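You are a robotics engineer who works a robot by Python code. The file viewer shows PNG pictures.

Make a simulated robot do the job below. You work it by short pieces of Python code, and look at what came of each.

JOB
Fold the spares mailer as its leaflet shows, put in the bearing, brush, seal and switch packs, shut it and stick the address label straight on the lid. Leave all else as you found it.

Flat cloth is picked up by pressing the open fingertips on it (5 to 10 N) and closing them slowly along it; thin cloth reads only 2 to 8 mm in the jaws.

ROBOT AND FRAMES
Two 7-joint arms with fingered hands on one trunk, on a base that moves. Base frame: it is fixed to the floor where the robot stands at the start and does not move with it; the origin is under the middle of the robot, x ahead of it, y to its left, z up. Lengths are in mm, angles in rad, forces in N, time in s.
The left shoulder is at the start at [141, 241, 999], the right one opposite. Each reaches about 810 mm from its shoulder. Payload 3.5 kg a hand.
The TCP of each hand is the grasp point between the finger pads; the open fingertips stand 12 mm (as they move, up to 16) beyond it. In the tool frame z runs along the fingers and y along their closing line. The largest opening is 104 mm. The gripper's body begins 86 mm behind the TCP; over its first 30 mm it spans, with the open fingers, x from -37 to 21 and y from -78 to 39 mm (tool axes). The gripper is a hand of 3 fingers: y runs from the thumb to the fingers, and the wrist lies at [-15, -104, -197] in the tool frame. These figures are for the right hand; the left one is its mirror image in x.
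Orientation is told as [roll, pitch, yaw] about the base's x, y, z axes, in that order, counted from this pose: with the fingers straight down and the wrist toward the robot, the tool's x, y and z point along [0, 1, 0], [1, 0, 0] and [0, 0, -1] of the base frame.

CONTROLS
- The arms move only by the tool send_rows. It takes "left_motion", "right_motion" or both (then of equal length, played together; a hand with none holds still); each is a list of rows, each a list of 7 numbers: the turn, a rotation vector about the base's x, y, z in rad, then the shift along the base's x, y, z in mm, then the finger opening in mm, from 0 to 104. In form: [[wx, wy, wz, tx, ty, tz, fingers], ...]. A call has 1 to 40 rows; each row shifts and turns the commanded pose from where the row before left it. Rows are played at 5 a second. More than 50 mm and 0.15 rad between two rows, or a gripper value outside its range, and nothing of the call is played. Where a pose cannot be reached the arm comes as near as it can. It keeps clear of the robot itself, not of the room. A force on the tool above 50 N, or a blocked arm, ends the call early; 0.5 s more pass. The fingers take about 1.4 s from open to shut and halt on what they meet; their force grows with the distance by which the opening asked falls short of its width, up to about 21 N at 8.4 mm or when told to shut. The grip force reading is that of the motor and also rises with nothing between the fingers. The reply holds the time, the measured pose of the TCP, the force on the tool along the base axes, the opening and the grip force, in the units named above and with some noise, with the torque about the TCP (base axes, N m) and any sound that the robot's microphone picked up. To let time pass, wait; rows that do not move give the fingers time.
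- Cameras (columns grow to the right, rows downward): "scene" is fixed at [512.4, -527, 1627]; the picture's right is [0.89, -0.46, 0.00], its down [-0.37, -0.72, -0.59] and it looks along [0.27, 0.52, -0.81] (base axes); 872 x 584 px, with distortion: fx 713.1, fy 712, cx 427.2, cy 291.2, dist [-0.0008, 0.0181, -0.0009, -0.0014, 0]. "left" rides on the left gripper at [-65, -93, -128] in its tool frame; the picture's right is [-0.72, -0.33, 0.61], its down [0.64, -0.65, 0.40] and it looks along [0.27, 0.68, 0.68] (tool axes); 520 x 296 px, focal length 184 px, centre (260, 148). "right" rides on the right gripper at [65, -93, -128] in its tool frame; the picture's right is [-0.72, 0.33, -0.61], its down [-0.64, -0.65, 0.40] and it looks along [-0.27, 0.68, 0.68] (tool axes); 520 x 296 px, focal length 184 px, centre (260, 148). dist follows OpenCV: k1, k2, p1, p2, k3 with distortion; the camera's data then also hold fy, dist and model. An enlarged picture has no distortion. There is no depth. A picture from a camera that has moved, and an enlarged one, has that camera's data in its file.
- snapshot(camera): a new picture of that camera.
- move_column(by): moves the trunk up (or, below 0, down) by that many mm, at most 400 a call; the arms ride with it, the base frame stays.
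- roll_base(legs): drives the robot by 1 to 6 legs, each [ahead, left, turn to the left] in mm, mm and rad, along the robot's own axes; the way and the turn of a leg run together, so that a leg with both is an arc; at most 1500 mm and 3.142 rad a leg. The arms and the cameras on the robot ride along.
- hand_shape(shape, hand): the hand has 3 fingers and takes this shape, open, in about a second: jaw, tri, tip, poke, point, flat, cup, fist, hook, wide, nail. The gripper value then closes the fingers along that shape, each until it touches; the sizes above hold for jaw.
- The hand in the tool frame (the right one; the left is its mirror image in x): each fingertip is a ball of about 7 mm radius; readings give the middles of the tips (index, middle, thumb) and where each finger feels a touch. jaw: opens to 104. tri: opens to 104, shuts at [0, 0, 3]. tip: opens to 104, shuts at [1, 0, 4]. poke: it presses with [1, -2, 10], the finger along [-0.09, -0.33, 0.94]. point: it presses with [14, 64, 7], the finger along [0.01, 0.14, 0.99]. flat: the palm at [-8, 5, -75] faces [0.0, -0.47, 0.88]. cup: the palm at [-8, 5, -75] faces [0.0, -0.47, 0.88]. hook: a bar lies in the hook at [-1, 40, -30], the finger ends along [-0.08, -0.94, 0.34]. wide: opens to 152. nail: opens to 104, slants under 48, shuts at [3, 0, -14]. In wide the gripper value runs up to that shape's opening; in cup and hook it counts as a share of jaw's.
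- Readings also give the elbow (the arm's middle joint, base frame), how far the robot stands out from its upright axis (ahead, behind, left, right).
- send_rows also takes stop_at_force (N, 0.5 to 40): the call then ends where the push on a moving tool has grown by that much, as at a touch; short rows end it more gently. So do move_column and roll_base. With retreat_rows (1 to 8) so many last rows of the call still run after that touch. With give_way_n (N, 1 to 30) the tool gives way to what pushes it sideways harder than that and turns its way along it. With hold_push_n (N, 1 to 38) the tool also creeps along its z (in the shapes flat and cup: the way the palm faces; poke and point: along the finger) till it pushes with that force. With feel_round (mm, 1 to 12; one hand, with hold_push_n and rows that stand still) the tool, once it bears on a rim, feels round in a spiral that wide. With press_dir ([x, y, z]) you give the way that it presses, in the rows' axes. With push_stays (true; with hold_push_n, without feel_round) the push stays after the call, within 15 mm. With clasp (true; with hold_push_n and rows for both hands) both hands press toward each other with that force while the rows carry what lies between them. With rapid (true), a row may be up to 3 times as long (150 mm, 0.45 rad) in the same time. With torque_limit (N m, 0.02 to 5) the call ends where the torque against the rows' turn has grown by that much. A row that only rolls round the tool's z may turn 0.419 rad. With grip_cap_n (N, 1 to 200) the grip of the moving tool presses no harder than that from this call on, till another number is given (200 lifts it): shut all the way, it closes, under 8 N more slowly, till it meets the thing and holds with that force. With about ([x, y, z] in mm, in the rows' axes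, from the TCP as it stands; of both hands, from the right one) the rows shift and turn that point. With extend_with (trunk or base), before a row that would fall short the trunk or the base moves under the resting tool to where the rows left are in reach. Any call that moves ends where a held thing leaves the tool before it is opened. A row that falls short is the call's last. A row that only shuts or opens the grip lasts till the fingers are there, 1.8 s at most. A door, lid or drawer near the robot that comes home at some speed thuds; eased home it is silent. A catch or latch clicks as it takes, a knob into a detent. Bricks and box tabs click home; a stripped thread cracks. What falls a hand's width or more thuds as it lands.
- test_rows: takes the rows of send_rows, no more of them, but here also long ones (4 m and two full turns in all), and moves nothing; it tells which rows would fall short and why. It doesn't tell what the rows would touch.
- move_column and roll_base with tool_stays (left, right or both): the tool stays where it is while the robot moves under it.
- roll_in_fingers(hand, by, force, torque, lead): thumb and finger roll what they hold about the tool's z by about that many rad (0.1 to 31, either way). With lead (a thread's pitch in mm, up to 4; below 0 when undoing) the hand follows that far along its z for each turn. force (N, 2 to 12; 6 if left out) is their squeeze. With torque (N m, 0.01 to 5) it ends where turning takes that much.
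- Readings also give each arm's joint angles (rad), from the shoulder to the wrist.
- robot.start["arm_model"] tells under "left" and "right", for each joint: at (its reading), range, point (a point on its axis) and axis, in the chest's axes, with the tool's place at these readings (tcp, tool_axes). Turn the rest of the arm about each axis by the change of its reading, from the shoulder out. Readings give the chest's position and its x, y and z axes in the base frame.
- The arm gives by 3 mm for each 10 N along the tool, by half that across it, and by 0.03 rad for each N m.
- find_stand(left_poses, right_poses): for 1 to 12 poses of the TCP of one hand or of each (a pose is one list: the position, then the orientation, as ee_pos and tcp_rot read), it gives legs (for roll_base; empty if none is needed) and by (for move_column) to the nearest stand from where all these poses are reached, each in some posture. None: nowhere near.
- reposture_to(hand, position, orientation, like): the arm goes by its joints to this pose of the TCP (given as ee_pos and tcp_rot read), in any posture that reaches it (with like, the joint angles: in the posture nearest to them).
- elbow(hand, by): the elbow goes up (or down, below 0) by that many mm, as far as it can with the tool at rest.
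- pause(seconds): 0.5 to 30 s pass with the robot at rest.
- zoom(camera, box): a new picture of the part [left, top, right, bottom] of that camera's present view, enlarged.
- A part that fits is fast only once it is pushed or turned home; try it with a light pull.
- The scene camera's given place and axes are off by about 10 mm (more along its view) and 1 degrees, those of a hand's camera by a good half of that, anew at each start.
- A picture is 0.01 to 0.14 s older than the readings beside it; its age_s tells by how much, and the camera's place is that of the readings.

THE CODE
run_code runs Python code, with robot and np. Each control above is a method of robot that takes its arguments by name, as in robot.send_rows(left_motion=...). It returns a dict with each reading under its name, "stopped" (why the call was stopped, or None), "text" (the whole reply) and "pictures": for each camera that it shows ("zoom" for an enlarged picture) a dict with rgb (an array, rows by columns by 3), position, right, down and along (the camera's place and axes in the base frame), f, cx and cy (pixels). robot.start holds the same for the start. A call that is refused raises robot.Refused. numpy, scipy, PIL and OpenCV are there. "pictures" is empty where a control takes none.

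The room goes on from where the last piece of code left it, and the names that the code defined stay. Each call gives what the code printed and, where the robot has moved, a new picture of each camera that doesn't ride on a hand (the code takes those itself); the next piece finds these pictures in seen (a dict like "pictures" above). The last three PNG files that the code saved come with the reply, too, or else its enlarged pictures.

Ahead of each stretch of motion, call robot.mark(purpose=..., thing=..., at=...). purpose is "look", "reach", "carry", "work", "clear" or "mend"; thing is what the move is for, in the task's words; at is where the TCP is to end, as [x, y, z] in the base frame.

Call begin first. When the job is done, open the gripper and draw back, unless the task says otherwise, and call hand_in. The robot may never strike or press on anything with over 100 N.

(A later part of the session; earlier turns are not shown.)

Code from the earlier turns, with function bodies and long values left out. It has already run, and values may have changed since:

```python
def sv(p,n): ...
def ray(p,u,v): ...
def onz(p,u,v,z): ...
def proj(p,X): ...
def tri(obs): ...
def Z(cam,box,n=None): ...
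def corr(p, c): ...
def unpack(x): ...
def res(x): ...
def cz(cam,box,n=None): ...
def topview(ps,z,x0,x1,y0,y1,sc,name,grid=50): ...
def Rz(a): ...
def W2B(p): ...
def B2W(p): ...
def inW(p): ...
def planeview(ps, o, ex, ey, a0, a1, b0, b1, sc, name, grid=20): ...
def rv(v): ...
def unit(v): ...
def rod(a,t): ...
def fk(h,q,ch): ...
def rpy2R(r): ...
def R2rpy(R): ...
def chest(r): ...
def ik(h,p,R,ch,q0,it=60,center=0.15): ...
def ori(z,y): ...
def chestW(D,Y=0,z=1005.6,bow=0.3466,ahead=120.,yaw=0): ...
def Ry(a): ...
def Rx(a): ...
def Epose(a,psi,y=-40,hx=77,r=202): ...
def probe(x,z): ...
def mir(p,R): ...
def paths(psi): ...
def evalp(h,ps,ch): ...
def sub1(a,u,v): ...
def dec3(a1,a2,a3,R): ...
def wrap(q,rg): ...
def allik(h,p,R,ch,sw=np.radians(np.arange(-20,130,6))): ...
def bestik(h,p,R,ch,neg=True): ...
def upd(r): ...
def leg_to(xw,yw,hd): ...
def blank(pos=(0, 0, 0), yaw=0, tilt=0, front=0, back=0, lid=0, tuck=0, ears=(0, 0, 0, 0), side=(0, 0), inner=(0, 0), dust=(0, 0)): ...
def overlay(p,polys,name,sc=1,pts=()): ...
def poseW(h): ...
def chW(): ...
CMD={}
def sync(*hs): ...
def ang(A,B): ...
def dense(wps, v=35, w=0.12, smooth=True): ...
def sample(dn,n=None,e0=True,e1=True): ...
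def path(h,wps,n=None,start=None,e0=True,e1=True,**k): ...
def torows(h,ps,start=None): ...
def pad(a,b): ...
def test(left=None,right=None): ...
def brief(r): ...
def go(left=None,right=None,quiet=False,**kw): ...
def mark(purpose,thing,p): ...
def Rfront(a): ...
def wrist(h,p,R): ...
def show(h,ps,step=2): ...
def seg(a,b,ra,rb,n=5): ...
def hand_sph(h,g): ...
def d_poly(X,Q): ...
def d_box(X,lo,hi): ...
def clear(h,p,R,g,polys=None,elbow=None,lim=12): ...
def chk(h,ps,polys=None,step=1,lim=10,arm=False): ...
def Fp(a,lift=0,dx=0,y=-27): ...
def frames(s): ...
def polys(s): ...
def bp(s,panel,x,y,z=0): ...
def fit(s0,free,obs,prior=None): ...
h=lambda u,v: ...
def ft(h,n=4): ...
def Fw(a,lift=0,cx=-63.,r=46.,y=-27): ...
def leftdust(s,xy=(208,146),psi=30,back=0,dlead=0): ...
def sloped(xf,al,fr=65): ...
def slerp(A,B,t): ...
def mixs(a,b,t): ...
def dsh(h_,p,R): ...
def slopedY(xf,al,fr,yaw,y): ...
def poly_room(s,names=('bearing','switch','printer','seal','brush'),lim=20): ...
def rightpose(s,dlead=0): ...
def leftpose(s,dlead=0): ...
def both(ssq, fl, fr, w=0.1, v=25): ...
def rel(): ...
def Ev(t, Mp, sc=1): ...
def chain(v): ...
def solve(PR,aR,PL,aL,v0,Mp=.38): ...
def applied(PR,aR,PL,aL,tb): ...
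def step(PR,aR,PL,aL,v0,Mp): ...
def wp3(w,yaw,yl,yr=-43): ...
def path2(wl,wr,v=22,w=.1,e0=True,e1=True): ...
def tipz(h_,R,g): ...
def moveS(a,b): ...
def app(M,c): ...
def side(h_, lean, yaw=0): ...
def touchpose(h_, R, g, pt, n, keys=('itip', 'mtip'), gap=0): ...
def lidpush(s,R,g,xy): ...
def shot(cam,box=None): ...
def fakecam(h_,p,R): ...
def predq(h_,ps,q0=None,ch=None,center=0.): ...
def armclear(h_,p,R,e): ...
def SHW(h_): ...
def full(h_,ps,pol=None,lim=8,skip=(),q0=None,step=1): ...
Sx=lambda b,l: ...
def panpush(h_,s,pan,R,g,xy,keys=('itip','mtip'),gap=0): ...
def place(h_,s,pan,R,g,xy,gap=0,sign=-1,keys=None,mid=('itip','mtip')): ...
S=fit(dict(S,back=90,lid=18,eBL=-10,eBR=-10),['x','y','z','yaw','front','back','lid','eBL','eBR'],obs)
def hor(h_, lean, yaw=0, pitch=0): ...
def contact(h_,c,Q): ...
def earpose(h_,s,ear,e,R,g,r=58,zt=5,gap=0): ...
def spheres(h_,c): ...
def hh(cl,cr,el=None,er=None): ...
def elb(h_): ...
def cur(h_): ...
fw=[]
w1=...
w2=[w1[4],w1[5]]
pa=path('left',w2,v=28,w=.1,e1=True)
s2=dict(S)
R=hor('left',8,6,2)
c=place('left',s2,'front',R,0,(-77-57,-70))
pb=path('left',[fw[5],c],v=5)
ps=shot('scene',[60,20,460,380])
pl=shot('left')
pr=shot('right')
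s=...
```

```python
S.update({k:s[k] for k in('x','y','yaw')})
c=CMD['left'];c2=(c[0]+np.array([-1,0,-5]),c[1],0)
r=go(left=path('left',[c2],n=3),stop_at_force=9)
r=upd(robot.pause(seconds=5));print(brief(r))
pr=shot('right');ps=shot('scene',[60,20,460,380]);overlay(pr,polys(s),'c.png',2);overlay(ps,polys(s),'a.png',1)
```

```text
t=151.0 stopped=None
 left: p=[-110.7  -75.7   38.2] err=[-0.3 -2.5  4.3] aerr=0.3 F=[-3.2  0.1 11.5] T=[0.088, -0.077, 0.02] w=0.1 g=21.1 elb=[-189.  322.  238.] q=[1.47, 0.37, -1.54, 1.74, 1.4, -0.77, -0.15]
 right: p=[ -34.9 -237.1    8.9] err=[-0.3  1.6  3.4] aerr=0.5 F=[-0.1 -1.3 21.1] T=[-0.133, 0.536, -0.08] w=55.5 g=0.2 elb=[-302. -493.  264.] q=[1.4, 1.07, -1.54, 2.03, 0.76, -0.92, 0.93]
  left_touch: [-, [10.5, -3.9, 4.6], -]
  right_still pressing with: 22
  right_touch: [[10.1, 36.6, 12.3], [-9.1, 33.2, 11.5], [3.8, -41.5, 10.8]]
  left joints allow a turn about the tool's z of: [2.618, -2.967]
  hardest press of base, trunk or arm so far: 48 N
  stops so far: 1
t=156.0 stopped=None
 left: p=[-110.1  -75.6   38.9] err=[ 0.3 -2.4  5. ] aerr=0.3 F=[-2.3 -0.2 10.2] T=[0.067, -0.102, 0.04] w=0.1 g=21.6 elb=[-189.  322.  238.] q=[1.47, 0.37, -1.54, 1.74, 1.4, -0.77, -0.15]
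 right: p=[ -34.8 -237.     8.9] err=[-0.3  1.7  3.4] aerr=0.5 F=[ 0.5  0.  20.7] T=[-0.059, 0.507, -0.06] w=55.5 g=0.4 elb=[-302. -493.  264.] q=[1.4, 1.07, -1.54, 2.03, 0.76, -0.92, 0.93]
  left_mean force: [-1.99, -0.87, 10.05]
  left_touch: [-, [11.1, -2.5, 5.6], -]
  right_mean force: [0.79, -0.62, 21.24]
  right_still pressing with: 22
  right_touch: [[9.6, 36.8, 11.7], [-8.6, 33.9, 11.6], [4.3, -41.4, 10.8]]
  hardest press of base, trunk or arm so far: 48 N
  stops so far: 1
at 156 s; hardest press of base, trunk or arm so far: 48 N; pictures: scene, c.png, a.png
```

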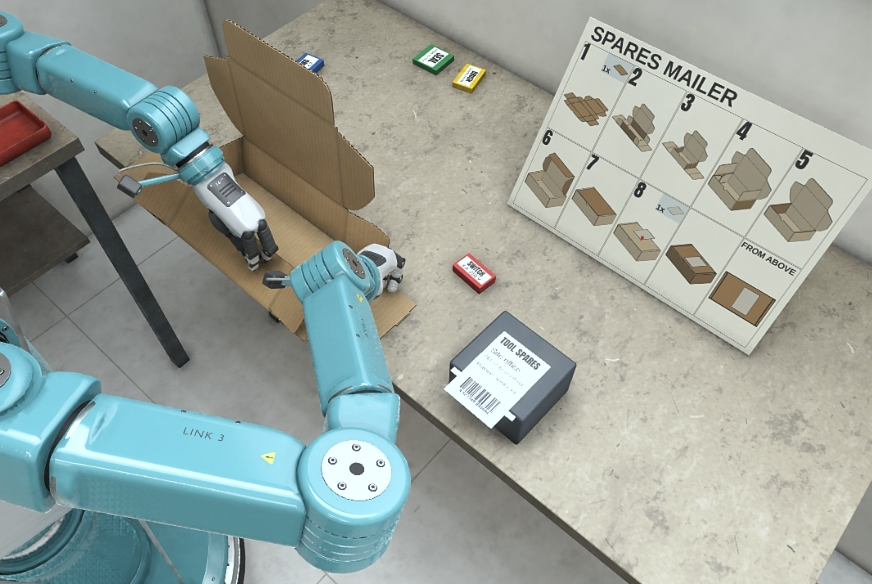

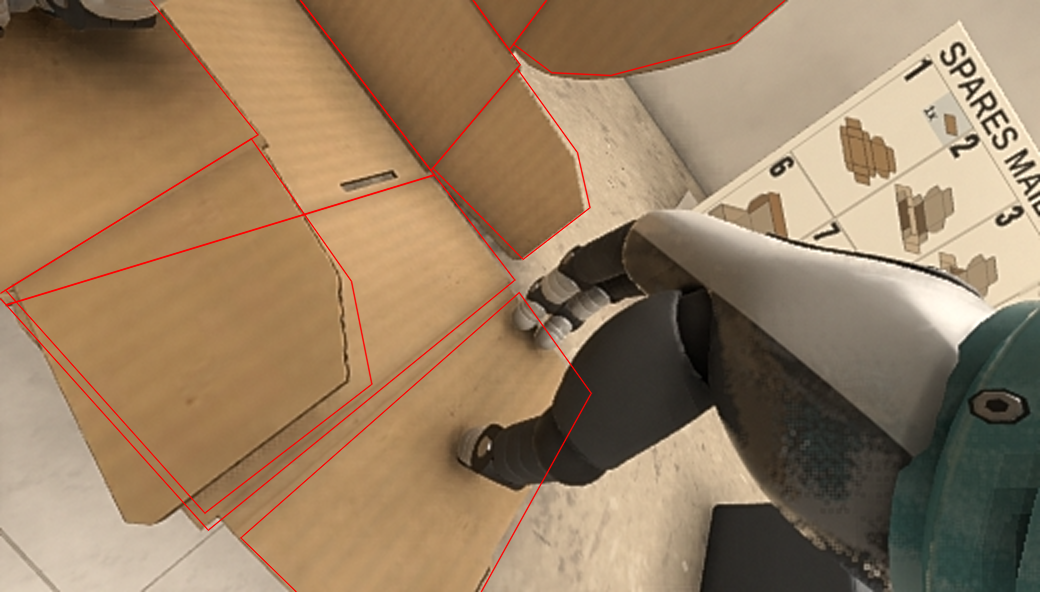

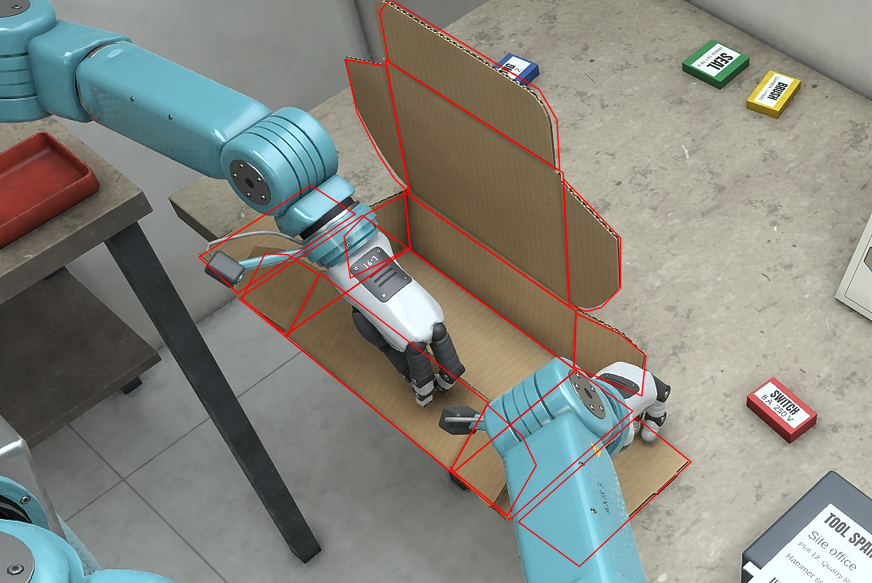

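```python
S.update(front=82,back=77,lid=9,eFL=-12,eFR=-12,tilt=0)
keys=[(-12,10,2,-4,60),(10,12,0,-8,60),(35,14,-2,-8,59),(60,16,-4,-2,57),(90,18,-8,6,52),(120,12,-12,12,53),(142,8,-14,17,54),(162,6,-14,20,55)]
wp=[];sts=[]
for e,l,y,pt,r in keys:
    R=hor('left',l,y,pt);sx=dict(S);sx['front']=85 if e<130 else 80;c,s2=earpose('left',sx,'FL',e,R,0,r);wp.append(c);sts.append(s2)
    P=polys(s2);print(e,c[0].round(),dsh('left',c[0],R),contact('left',c,P['earFL']),[x for x in clear('left',*c,P,None,25) if x[2] not in('earFL','table','sideL','base','innerL')][:5])
rl=[]
for a,yy in[(128,-70),(108,-68),(88,-55)]:
    s2=dict(S);s2['front']=a;R=hor('left',8,4,2);rl.append(place('left',s2,'front',R,0,(-77-57,yy)))
w1=[c+(10,) for c in rl]+[(np.array([-184,0,48.]),hor('left',8,3,0),0),(np.array([-192,110,30.]),hor('left',9,2,-3),0),(wp[0][0]+[-12,0,0],wp[0][1],0)]
p1=path('left',w1,v=30,w=.1);p2=path('left',wp,start=p1[-1],v=13,w=.08)
o=full('left',p1+p2,polys(S),lim=10,skip=('earFL','table','sideL','base','innerL','front'))
print(test(left=p1+p2))
```

```text
-12 [-176.  168.   17.] 321 [(-0.1, 'middle', [-165.0, 147.0, 65.0]), (0.4, 'middle', [-164.0, 144.0, 53.0])] []
10 [-155.  177.   17.] 338 [(-0.4, 'middle', [-148.0, 153.0, 55.0]), (-0.4, 'middle', [-148.0, 153.0, 55.0])] []
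35 [-132.  177.   18.] 367 [(-0.1, 'middle', [-125.0, 154.0, 56.0]), (-0.1, 'middle', [-125.0, 154.0, 56.0])] []
60 [-109.  168.   18.] 410 [(-0.1, 'middle', [-99.0, 145.0, 56.0]), (-0.1, 'middle', [-99.0, 145.0, 56.0])] []
90 [-91. 139.  18.] 456 [(-0.1, 'middle', [-77.0, 117.0, 55.0]), (-0.1, 'middle', [-77.0, 117.0, 55.0])] [(21, 'middle', 'earBL'), (24, 'mtip', 'earBL')]
120 [-88. 102.  18.] 478 [(-0.4, 'middle', [-73.0, 75.0, 51.0]), (-0.4, 'middle', [-73.0, 75.0, 51.0])] [(20, 'thumb', 'earBL'), (21, 'mtip', 'earBL'), (21, 'palm', 'earBL'), (23, 'ttip', 'earBL'), (25, 'flange', 'dustL')]
142 [-99.  80.  18.] 485 [(-0.2, 'itip', [-107.0, 74.0, 18.0]), (1.5, 'index', [-105.0, 71.0, 32.0])] [(0, 'wrist', 'dustL'), (15, 'thumb', 'earBL'), (18, 'flange', 'dustL'), (20, 'palm', 'earBL')]
162 [-112.   66.   19.] 483 [(-0.3, 'itip', [-120.0, 61.0, 19.0]), (3.3, 'index', [-117.0, 58.0, 32.0])] [(-8, 'wrist', 'dustL'), (15, 'itip', 'front'), (20, 'index', 'front'), (22, 'palm', 'earBL'), (22, 'ttip', 'front')]
left 34 rows; arm clearance (83, 'tray') at 21 joint margin 0.24 end elbow [-205.  370.  243.] q [1.5, 0.5, -1.6, 1.4, 2.3, -1.2, -1.1]
   31 [-99.  80.  18.] 0 [(0, 'wrist', 'dustL')]
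   32 [-107.   71.   18.] 0 [(-7, 'wrist', 'dustL'), (3, 'forearm', 'dustL')]
   33 [-112.   66.   19.] 0 [(-8, 'wrist', 'dustL'), (2, 'forearm', 'dustL')]
every row is in reach
left fingertips at the last pose, as now bent (base frame): [[505.0, 253.0, 803.0], [522.0, 259.0, 799.0], [512.0, 260.0, 802.0]]
at 156 s; hardest press of base, trunk or arm so far: 48 N; pictures: scene
```

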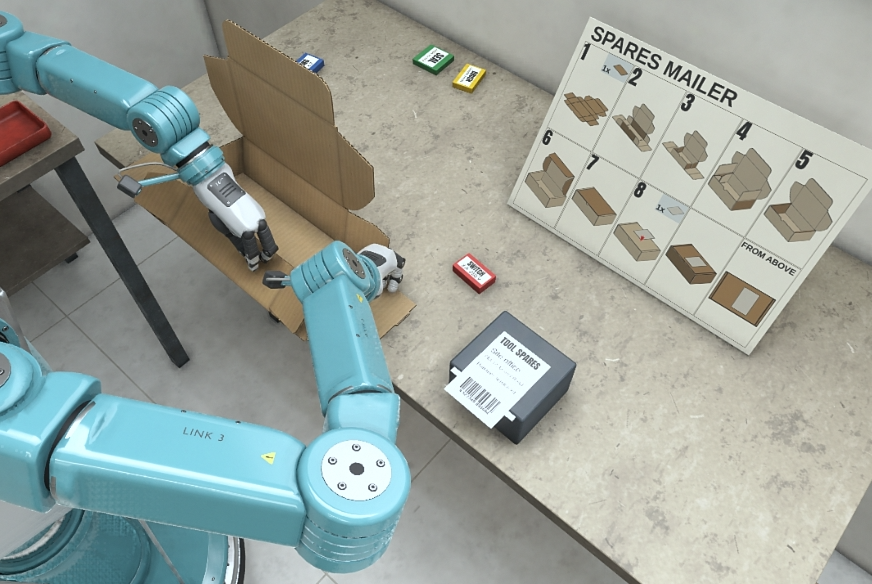

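```python
keys=[(-12,16,2,-9,60),(10,19,0,-13,60),(35,21,-2,-13,59),(60,21,-4,-5,57),(90,19,-5,4,52),(120,13,-5,9,53),(142,9,-4,12,54),(163,8,-3,13,55)]
wp=[];sts=[]
for e,l,y,pt,r in keys:
    R=hor('left',l,y,pt);sx=dict(S);sx['front']=85 if e<130 else 80;c,s2=earpose('left',sx,'FL',e,R,0,r);wp.append(c);sts.append(s2)
    P=polys(s2);print(e,c[0].round(),dsh('left',c[0],R),contact('left',c,P['earFL']),[x for x in clear('left',*c,P,None,25) if x[2] not in('earFL','table','sideL','base','innerL')][:5])
w1=[c+(10,) for c in rl]+[(np.array([-184,0,48.]),hor('left',9,3,-1),0),(np.array([-192,110,30.]),hor('left',13,2,-6),0),(wp[0][0]+[-12,0,0],wp[0][1],0)]
p1=path('left',w1,v=30,w=.1);p2=path('left',wp,start=p1[-1],v=13,w=.08)
o=full('left',p1+p2,polys(S),lim=10,skip=('earFL','table','sideL','base','innerL','front'))
t=test(left=p1+p2);print(t)
if t.startswith('every'):
    mark('reach','left front ear of the mailer',p1[-1][0])
    r=go(left=p1)
    ps=shot('scene',[60,20,460,380]);pl=shot('left');pr=shot('right')
    overlay(ps,polys(S),'a.png',1);overlay(pl,polys(S),'b.png',2);overlay(pr,polys(S),'c.png',2)
```

```text
-12 [-175.  169.   18.] 321 [(-0.1, 'mtip', [-163.0, 162.0, 18.0]), (1.5, 'middle', [-167.0, 148.0, 57.0])] []
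10 [-152.  176.   18.] 345 [(-0.1, 'middle', [-148.0, 157.0, 59.0]), (-0.1, 'middle', [-148.0, 157.0, 59.0])] []
35 [-127.  174.   18.] 374 [(-0.0, 'middle', [-124.0, 156.0, 59.0]), (-0.0, 'middle', [-124.0, 156.0, 59.0])] []
60 [-107.  164.   18.] 412 [(-0.2, 'middle', [-99.0, 145.0, 58.0]), (-0.2, 'middle', [-99.0, 145.0, 58.0])] []
90 [-92. 137.  18.] 444 [(-0.5, 'middle', [-78.0, 117.0, 56.0]), (-0.5, 'middle', [-78.0, 117.0, 56.0])] [(21, 'middle', 'earBL'), (23, 'mtip', 'earBL')]
120 [-90. 101.  18.] 451 [(-0.1, 'index', [-94.0, 89.0, 54.0]), (-0.1, 'index', [-94.0, 89.0, 54.0])] [(21, 'mtip', 'earBL'), (24, 'thumb', 'earBL'), (25, 'palm', 'earBL'), (25, 'ttip', 'earBL')]
142 [-100.   80.   17.] 447 [(-0.5, 'itip', [-107.0, 73.0, 17.0]), (0.6, 'index', [-105.0, 71.0, 31.0])] []
163 [-113.   66.   18.] 436 [(-0.0, 'itip', [-120.0, 59.0, 17.0]), (2.8, 'index', [-118.0, 56.0, 31.0])] [(15, 'itip', 'front'), (19, 'index', 'front'), (20, 'ttip', 'front')]
left 34 rows; arm clearance (60, 'tray') at 21 joint margin 0.23 end elbow [-221.  407.  259.] q [1.5, 0.7, -1.7, 1.6, 2.1, -0.9, -0.9]
every row is in reach
left fingertips at the last pose, as now bent (base frame): [[504.0, 251.0, 801.0], [521.0, 260.0, 800.0], [511.0, 259.0, 802.0]]
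t=159.8 stopped=None
 left: p=[-188.4  168.7   16.5] err=[-1.8 -0.3 -1.4] aerr=0.5 F=[-0.  -0.3 -0.2] T=[-0.017, 0.039, -0.02] w=0.1 g=20.7 elb=[-371.  519.  273.] q=[1.27, 1.31, -1.57, 2.21, 1.94, -0.52, -1.2]
 right: p=[ -34.5 -237.     8.9] err=[0.  1.7 3.4] aerr=0.5 F=[ 0.6 -1.4 22. ] T=[-0.107, 0.547, -0.07] w=55.5 g=0.8 elb=[-305. -495.  265.] q=[1.4, 1.07, -1.54, 2.03, 0.76, -0.92, 0.93]
  right_still pressing with: 22
  right_touch: [[9.5, 36.7, 12.5], [-8.9, 32.8, 11.6], [4.6, -40.7, 10.8]]
  left joints allow a turn about the tool's z of: [3.491, -0.175]
  hardest press of base, trunk or arm so far: 48 N
  stops so far: 1
at 160 s; hardest press of base, trunk or arm so far: 48 N; pictures: scene, a.png, b.png, c.png
```

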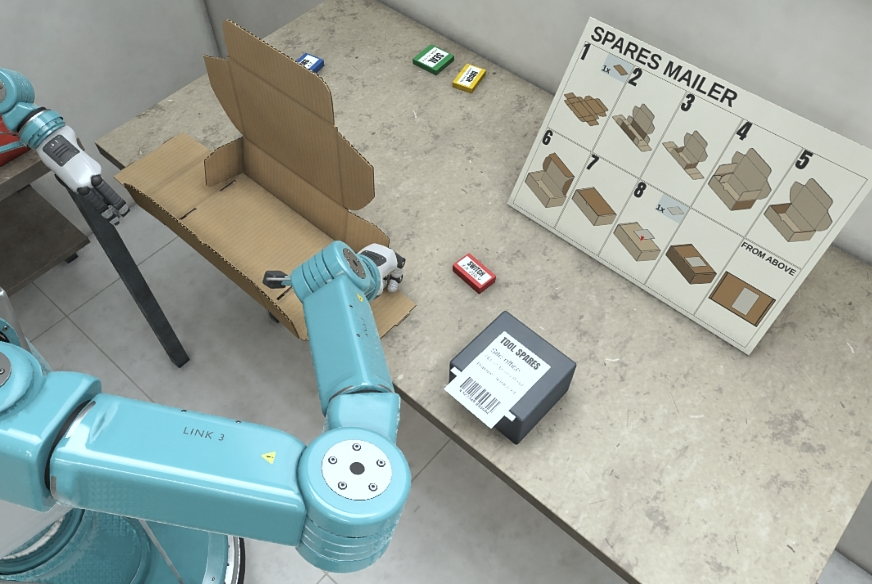

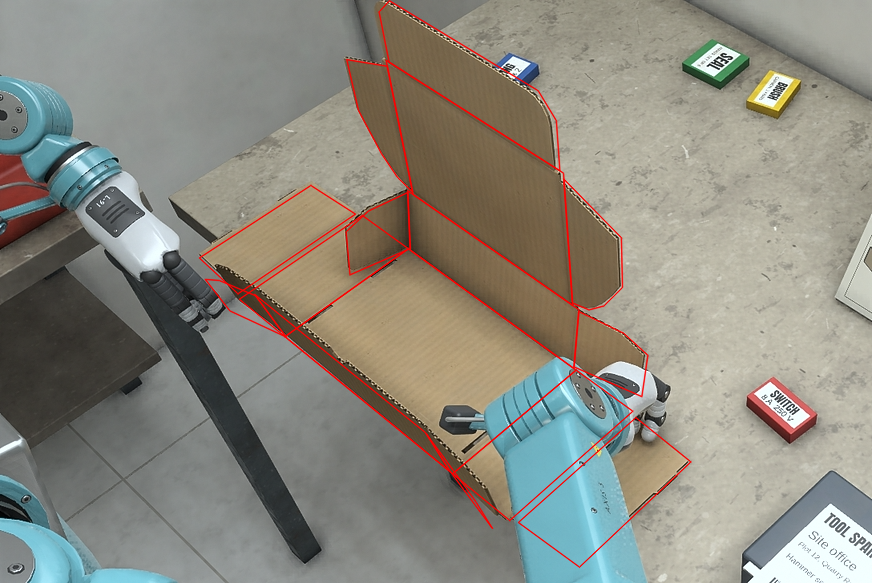

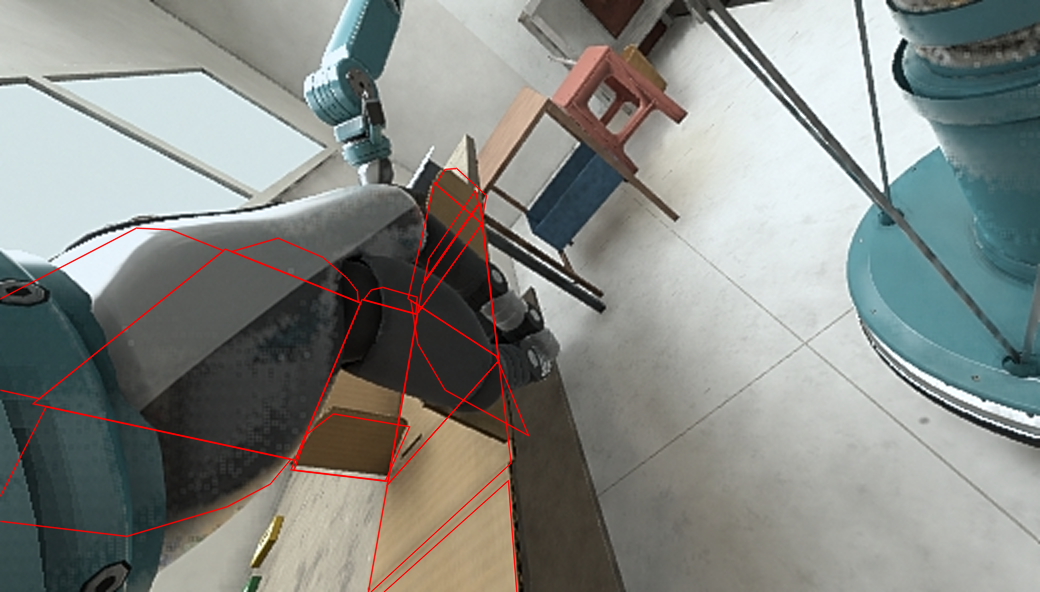

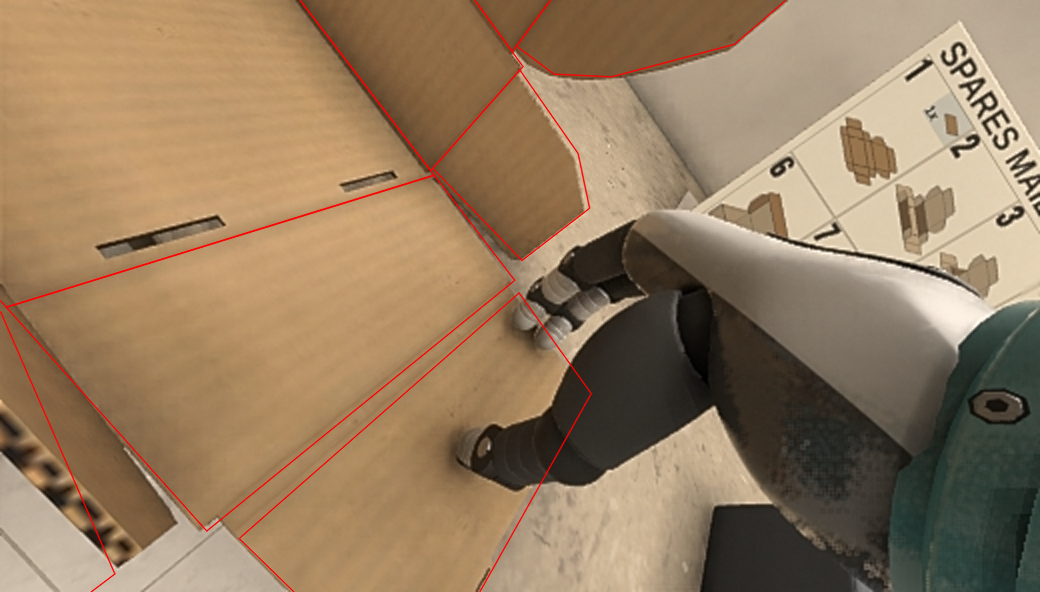

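```python
S.update(front=90,eFL=-3,eFR=-4)
wp=[];sts=[]
for e,l,y,pt,r in keys:
    R=hor('left',l,y,pt);sx=dict(S);sx['front']=90 if e<130 else 82;c,s2=earpose('left',sx,'FL',e,R,0,r);wp.append(c);sts.append(s2)
p1=path('left',wp[:4],v=13,w=.08)
o=full('left',p1,polys(S),lim=10,skip=('earFL','table','sideL','base','innerL','front'))
t=test(left=p1);print(t)
if t.startswith('every'):
    mark('work','left front ear of the mailer',wp[-1][0])
    r=go(left=p1)
    ps=shot('scene',[60,20,460,380]);pl=shot('left')
    overlay(ps,polys(sts[3]),'a.png',1);overlay(pl,polys(sts[3]),'b.png',2)
```

```text
left 9 rows; arm clearance (61, 'tray') at 5 joint margin 0.33 end elbow [-310.  485.  246.] q [1.3, 1.0, -1.4, 1.7, 2.3, -0.8, -1.5]
every row is in reach
left fingertips at the last pose, as now bent (base frame): [[478.0, 344.0, 800.0], [494.0, 352.0, 803.0], [484.0, 351.0, 802.0]]
t=162.1 stopped=None
 left: p=[-105.3  163.1   16.7] err=[-0.8  0.5 -1.7] aerr=0.7 F=[-1.9  1.4  1.3] T=[-0.189, -0.098, -0.06] w=0.1 g=21.3 elb=[-307.  487.  245.] q=[1.29, 1.04, -1.45, 1.75, 2.3, -0.84, -1.5]
 right: p=[ -34.4 -237.1    8.9] err=[0.2 1.5 3.4] aerr=0.5 F=[ 0.9 -1.5 21.3] T=[-0.068, 0.564, -0.11] w=55.6 g=0.1 elb=[-298. -490.  260.] q=[1.4, 1.07, -1.54, 2.02, 0.76, -0.92, 0.93]
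  left_touch: [-, [16.8, 38.1, -26.9], -]
  right_still pressing with: 22
  right_touch: [[10.6, 37.5, 11.8], [-9.2, 32.4, 12.0], [5.4, -40.8, 11.4]]
  left joints allow a turn about the tool's z of: [2.443, -0.524]
  hardest press of base, trunk or arm so far: 48 N
  stops so far: 1
at 162 s; hardest press of base, trunk or arm so far: 48 N; pictures: scene, a.png, b.png
```

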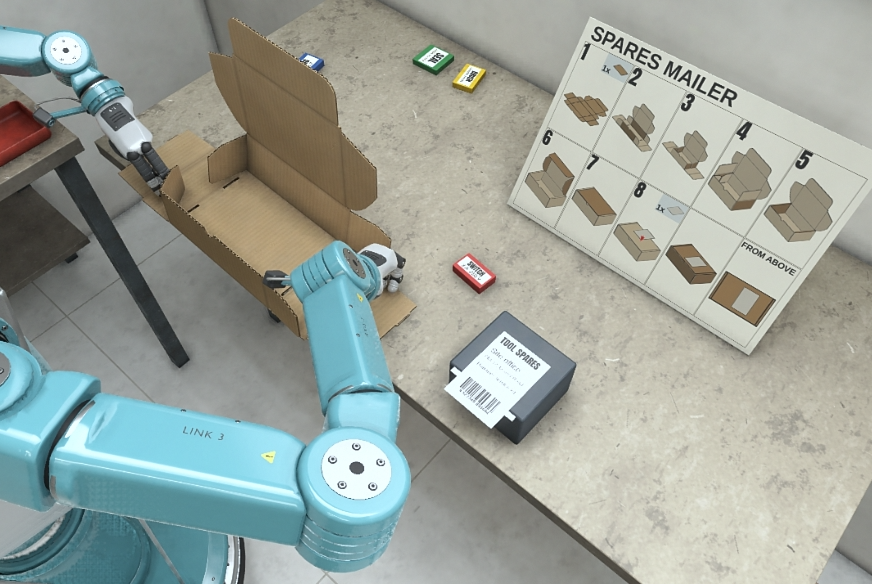

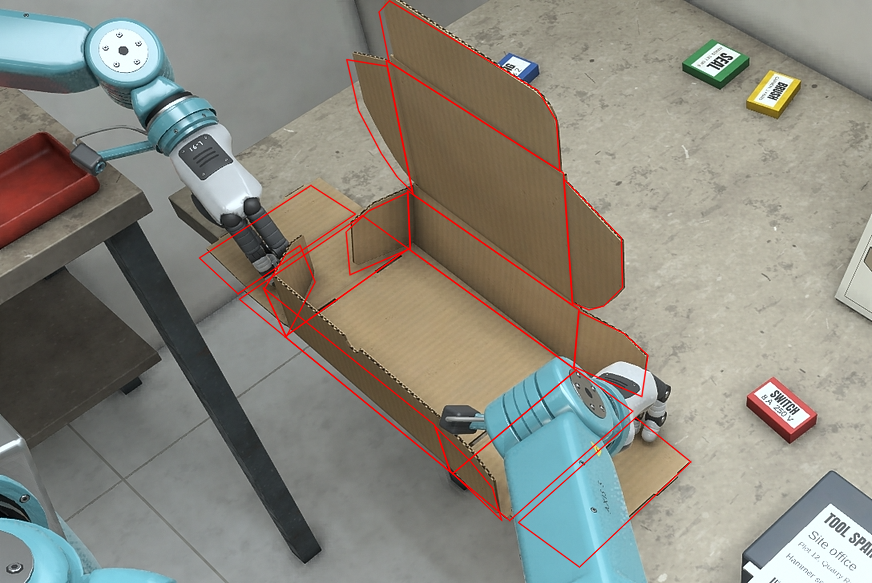

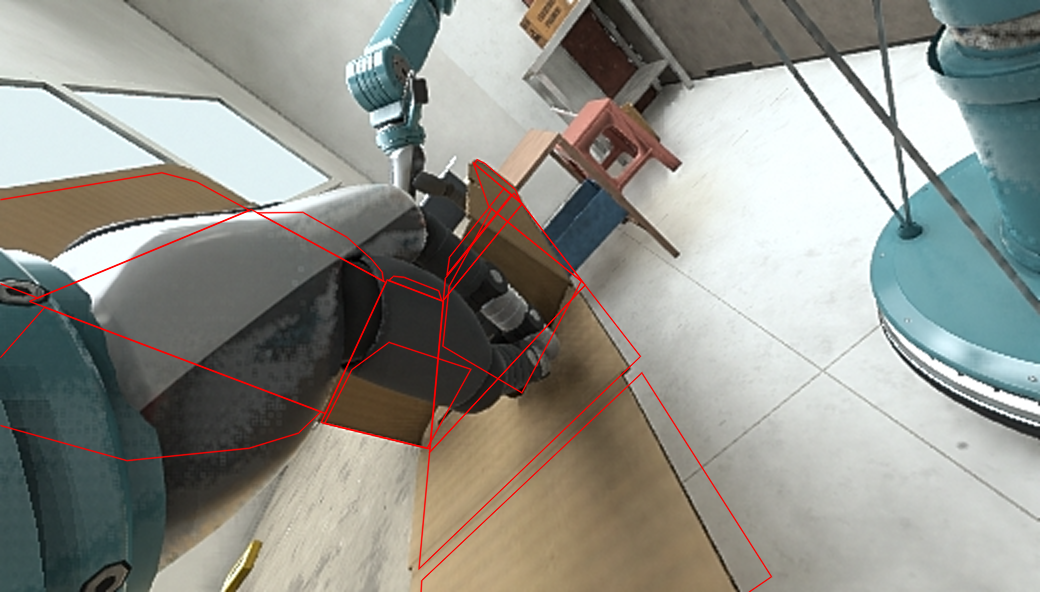

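```python
s=fit(sts[3],['x','yaw','front','eFL'],[(ps,(414,247),'base',(77,118)),(ps,(688,461),'innerR',(70,-270)),(ps,(330,181),'innerL',(70,270)),(ps,(275,277),'front',(-148,117)),(ps,(302,236),'earFL',(-130,189)),(ps,(350,348),'front',(-148,13)),(pl,h(578,284),'base',(-77,118))])
S.update({k:s[k] for k in('x','yaw')})
wp=[];sts=[]
for e,l,y,pt,r in [(90,19,-5,4,50),(120,13,-5,9,52),(142,9,-4,12,54),(164,8,-3,13,55)]:
    R=hor('left',l,y,pt);sx=dict(S);sx['front']=92 if e<130 else 84 if e<150 else 78;c,s2=earpose('left',sx,'FL',e,R,0,r);wp.append(c);sts.append(s2);print(c[0].round())
p1=path('left',wp,v=13,w=.08)
o=full('left',p1,polys(S),lim=10,skip=('earFL','table','sideL','base','innerL','front'))
t=test(left=p1);print(t)
if t.startswith('every'):
    r=go(left=p1+[p1[-1]]*5)
    ps=shot('scene',[60,20,460,380]);pl=shot('left');pz=shot('scene',[120,140,260,250])
    overlay(ps,polys(sts[3]),'a.png',1);overlay(pl,polys(sts[3]),'b.png',2);overlay(pz,polys(sts[3]),'c.png',1)
```

```text
{'x': -57.2, 'yaw': -1.3, 'front': 94.2, 'eFL': 52.1} res [3.6, 3.6, 8.6, 1.0, 3.2, 11.0, 7.0]
[-82. 137.  18.]
[-79. 104.  18.]
[-91.  82.  17.]
[-107.   67.   18.]
left 11 rows; arm clearance (76, 'tray') at 0 joint margin 0.54 end elbow [-220.  404.  259.] q [1.5, 0.7, -1.7, 1.6, 2.1, -0.9, -0.9]
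every row is in reach
left fingertips at the last pose, as now bent (base frame): [[510.0, 254.0, 801.0], [526.0, 262.0, 799.0], [517.0, 261.0, 802.0]]
t=165.3 stopped=None
 left: p=[-106.4   66.1   16.7] err=[ 0.4 -1.1 -1.1] aerr=0.8 F=[0.2 0.6 0.5] T=[-0.007, -0.019, -0.05] w=0.1 g=21.2 elb=[-215.  401.  259.] q=[1.54, 0.66, -1.68, 1.61, 2.15, -0.9, -0.92]
 right: p=[ -34.3 -237.1    8.9] err=[0.2 1.6 3.4] aerr=0.5 F=[-0.6 -1.5 23.2] T=[-0.15, 0.521, -0.05] w=55.6 g=0.0 elb=[-303. -492.  262.] q=[1.4, 1.07, -1.54, 2.03, 0.76, -0.92, 0.93]
  left_mean force: [0.56, 0.54, 0.13]
  right_mean force: [0.71, -0.88, 22.1]
  right_still pressing with: 22
  right_touch: [[9.7, 36.2, 11.8], [-8.2, 33.0, 12.3], [3.5, -41.8, 10.9]]
  left joints allow a turn about the tool's z of: [2.269, -0.524]
  hardest press of base, trunk or arm so far: 48 N
  stops so far: 1
at 165 s; hardest press of base, trunk or arm so far: 48 N; pictures: scene, a.png, b.png, c.png
```

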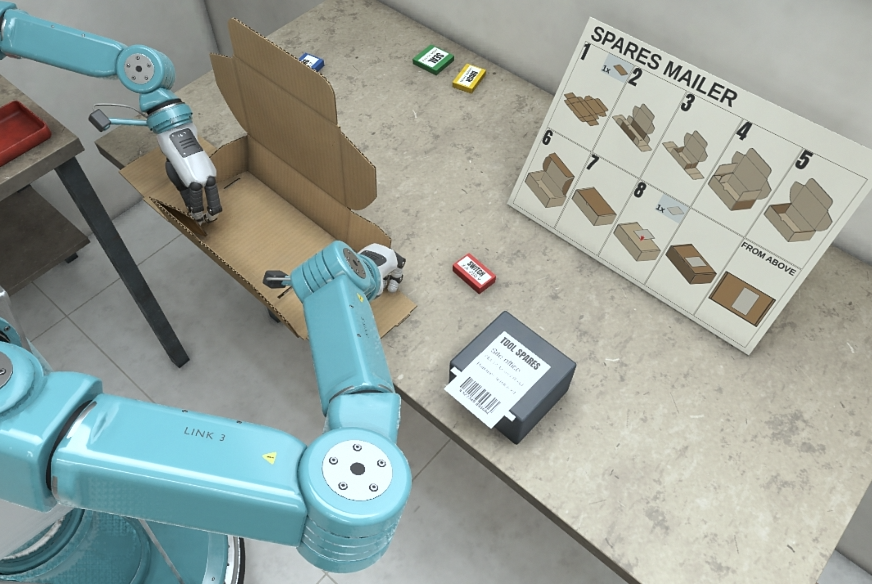

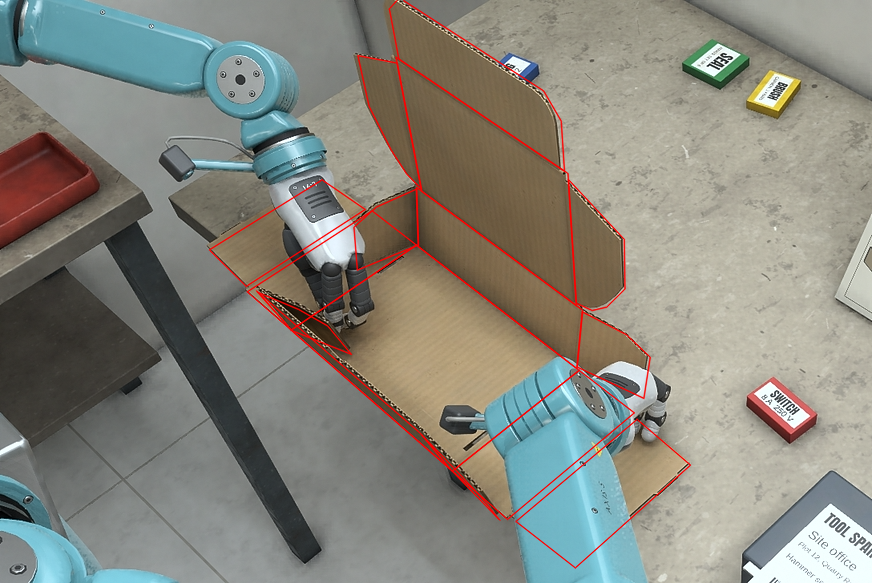

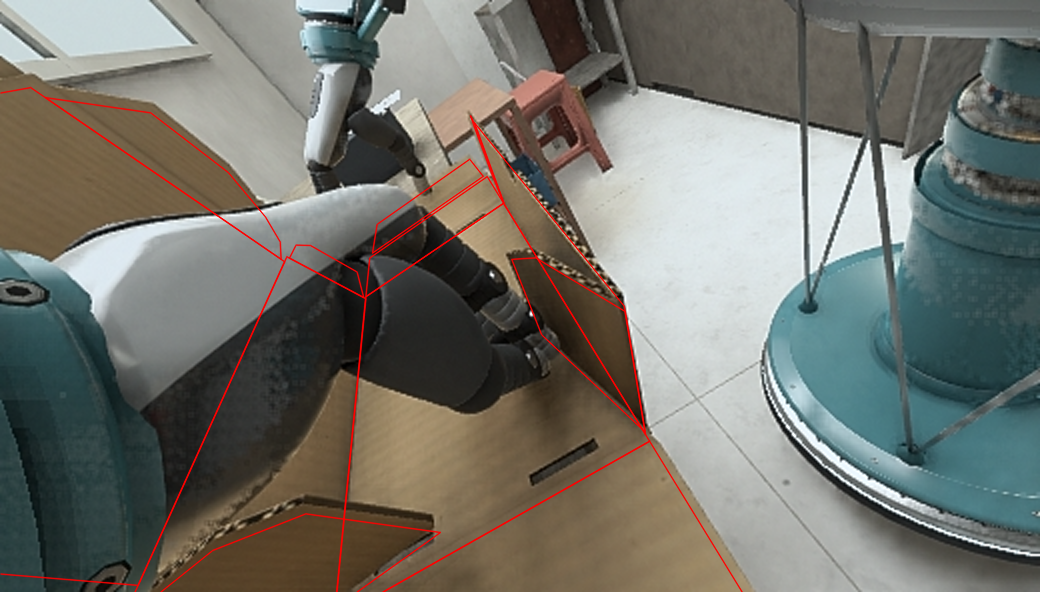

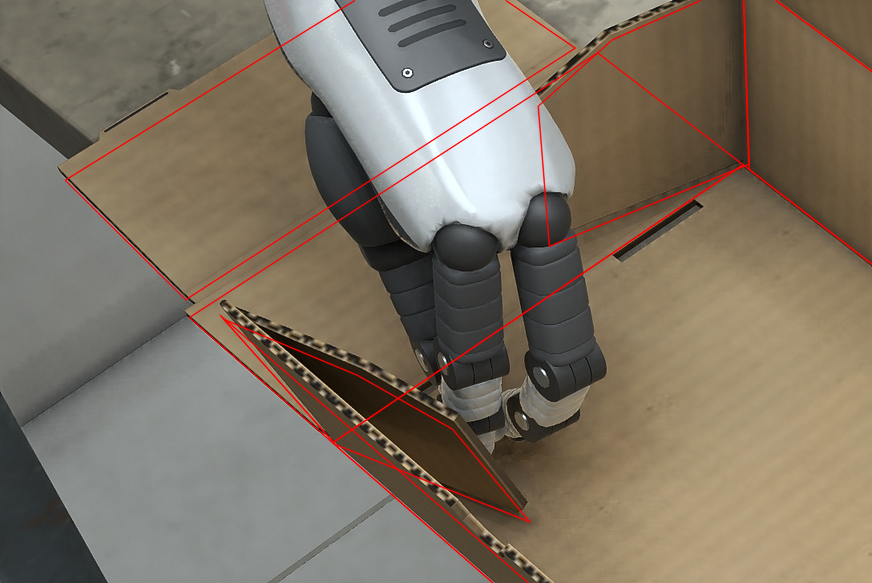

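```python
S.update(x=-58.2,yaw=-0.9,front=81,eFL=92,back=77,lid=9)
kB=[(-15,22,-2,4,60),(10,25,0,8,61),(35,28,2,6,61),(60,28,4,0,58),(90,22,10,-9,55),(120,14,16,-15,53),(140,9,18,-19,54),(164,6,18,-22,55)]
kF=[(-6,16,2,-9,60),(10,19,0,-13,60),(35,21,-2,-13,59),(60,21,-4,-5,57),(90,19,-5,4,50),(120,13,-5,9,52),(142,9,-4,12,54),(164,8,-3,13,55)]
def earkeys(h_,S,ear,keys,wall):
    wp=[];sts=[]
    for (e,l,y,pt,r),a in zip(keys,wall):
        sx=dict(S);sx['back' if ear[0]=='B' else 'front']=a
        c,s2=earpose(h_,sx,ear,e,hor(h_,l,y,pt),0,r);wp.append(c);sts.append(s2)
    return wp,sts
wB,sB=earkeys('right',S,'BR',kB,[78,84,88,90,90,86,82,76]);wF,sF=earkeys('right',S,'FR',kF,[83,88,92,92,92,90,84,78])
for x,y,g,yw in[(0,42,90,0),(0,48,84,0),(0,50,80,10),(0,50,80,-10),(5,55,70,0),(-5,55,70,0)]:
    R=hor('left',0,yw,0);p=bp(S,'base',x,y);p[2]=-3.5+11.5;c=(p,R,g)
    print(x,y,g,yw,dsh('left',p,R),[hh(c,k) for k in(wB[-3],wB[-2],wB[-1],wF[-2],wF[-1])],[v for v in clear('left',*c,polys(S),None,20) if v[2] not in('table','base')][:3])
print([dsh('right',c[0],c[1]) for c in wB+wF])
```

```text
0 42 90 0 449 [(64, 'middle', 'middle'), (42, 'middle', 'index'), (24, 'middle', 'index'), (39, 'middle', 'middle'), (37, 'index', 'middle')] [(12, 'ttip', 'earFL'), (15, 'thumb', 'earFL'), (18, 'ttip', 'earBL')]
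0 48 84 0 448 [(72, 'middle', 'middle'), (50, 'middle', 'middle'), (31, 'middle', 'index'), (46, 'middle', 'middle'), (43, 'index', 'middle')] [(9, 'ttip', 'earFL'), (11, 'thumb', 'earFL'), (15, 'ttip', 'sideL')]
0 50 80 10 430 [(77, 'middle', 'middle'), (54, 'middle', 'middle'), (36, 'middle', 'index'), (56, 'middle', 'middle'), (48, 'index', 'middle')] [(9, 'ttip', 'earFL'), (10, 'thumb', 'earFL'), (16, 'ttip', 'sideL')]
0 50 80 -10 465 [(75, 'middle', 'middle'), (52, 'middle', 'index'), (36, 'middle', 'index'), (43, 'middle', 'middle'), (38, 'middle', 'middle')] [(13, 'ttip', 'earFL'), (15, 'thumb', 'earBL'), (15, 'thumb', 'earFL')]
5 55 70 0 451 [(83, 'middle', 'middle'), (60, 'middle', 'middle'), (42, 'middle', 'index'), (58, 'middle', 'middle'), (55, 'index', 'middle')] [(11, 'ttip', 'earFL'), (12, 'thumb', 'earFL'), (14, 'thumb', 'earBL')]
-5 55 70 0 442 [(84, 'middle', 'middle'), (61, 'middle', 'index'), (43, 'middle', 'index'), (54, 'middle', 'middle'), (48, 'middle', 'middle')] [(8, 'thumb', 'earFL'), (8, 'ttip', 'earFL'), (15, 'ttip', 'sideL')]
[587, 564, 527, 484, 425, 384, 375, 387, 331, 352, 385, 421, 448, 455, 449, 435]
at 165 s; hardest press of base, trunk or arm so far: 48 N; pictures: none, as the robot has not moved
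```

```python
Rp=hor('left',0,0,0);pp=bp(S,'base',0,43);pp[2]=8
w1=[(np.array([-92,82,19.]),hor('left',9,-4,12),0,12),(np.array([-82,108,36.]),hor('left',10,-4,8),0,14),(np.array([-80,120,84.]),hor('left',8,-3,4),0),
    (np.array([-68,75,98.]),hor('left',3,-1,1),35),(np.array([pp[0],pp[1],70.]),Rp,80),(np.array([pp[0],pp[1],18.]),Rp,86)]
p1=path('left',w1,v=25,w=.1)
o=full('left',p1,polys(S),lim=8,skip=('table','base'))
print([round(c[2]) for c in p1])
t=test(left=p1);print(t)
```

```text
left 16 rows; arm clearance (118, 'tray') at 2 joint margin 0.65 end elbow [-191.  364.  287.] q [1.7, 0.5, -1.8, 1.6, 1.9, -0.8, -0.7]
   0 [-102.   71.   18.] 0 [(-11, 'thumb', 'earFL')]
   1 [-94.  79.  19.] 0 [(-11, 'thumb', 'earFL')]
   2 [-89.  88.  21.] 0 [(-9, 'thumb', 'earFL'), (1, 'ttip', 'earFL')]
   3 [-84.  99.  27.] 0 [(-9, 'ttip', 'earFL'), (0, 'thumb', 'earFL'), (5, 'itip', 'earFL'), (5, 'mtip', 'earFL')]
   4 [-82. 109.  37.] 0 [(-5, 'itip', 'earFL'), (-4, 'mtip', 'earFL'), (-3, 'index', 'earFL'), (1, 'ttip', 'earFL')]
   5 [-81. 116.  61.] 0 [(-6, 'mtip', 'earFL'), (-5, 'itip', 'earFL'), (-1, 'index', 'earFL'), (3, 'middle', 'earFL')]
[0, 0, 0, 0, 0, 0, 0, 12, 25, 38, 51, 64, 77, 82, 85, 86]
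every row is in reach
left fingertips at the last pose, as now bent (base frame): [[569.0, 241.0, 800.0], [585.0, 249.0, 802.0], [575.0, 248.0, 803.0]]
at 165 s; hardest press of base, trunk or arm so far: 48 N; pictures: scene
```

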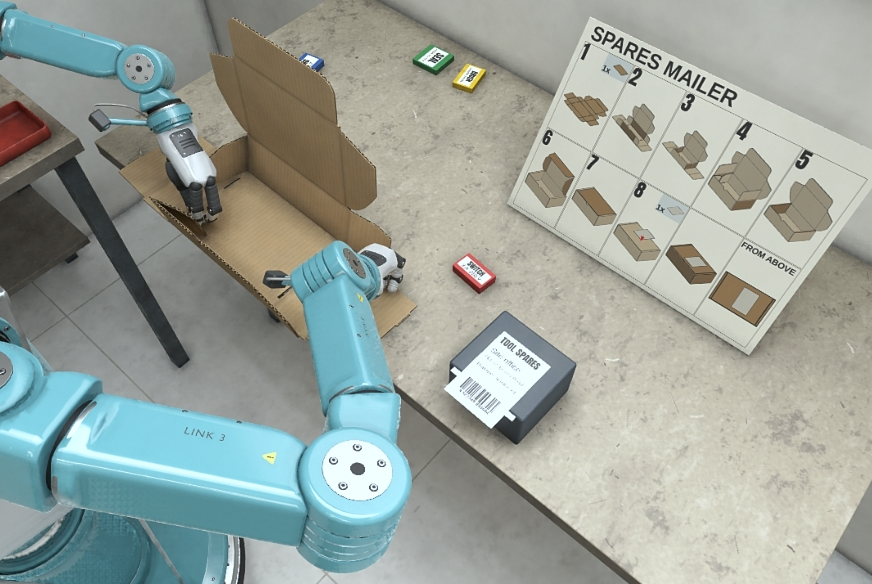

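```python
mark('reach','base of the mailer, to hold it down',pp)
k=[i for i,c in enumerate(p1) if i>8 and c[0][2]<85][0]
r=go(left=p1[:k])
ps=shot('scene',[60,20,460,380]);pl=shot('left');pz=shot('scene',[120,120,280,250])
overlay(ps,polys(S),'a.png',1);overlay(pl,polys(S),'b.png',2);overlay(pz,polys(S),'c.png',1)
```

```text
t=168.0 stopped=None
 left: p=[-64.4  54.3  90.6] err=[-1.2 -1.4 -2.8] aerr=0.6 F=[0.4 0.  0. ] T=[0.008, -0.035, -0.02] w=42.9 g=0.0 elb=[-203.  390.  320.] q=[1.78, 0.62, -1.7, 1.7, 1.96, -0.89, -0.67]
 right: p=[ -34.4 -236.9    8.9] err=[0.2 1.8 3.4] aerr=0.5 F=[-1.1 -1.  22.7] T=[-0.107, 0.547, -0.1] w=55.6 g=0.7 elb=[-304. -494.  266.] q=[1.4, 1.07, -1.54, 2.03, 0.76, -0.92, 0.93]
  right_still pressing with: 22
  right_touch: [[10.1, 36.7, 12.0], [-8.8, 32.4, 12.3], [3.8, -41.1, 11.5]]
  left joints allow a turn about the tool's z of: [2.443, -3.316]
  hardest press of base, trunk or arm so far: 48 N
  stops so far: 1
at 168 s; hardest press of base, trunk or arm so far: 48 N; pictures: scene, a.png, b.png, c.png
```

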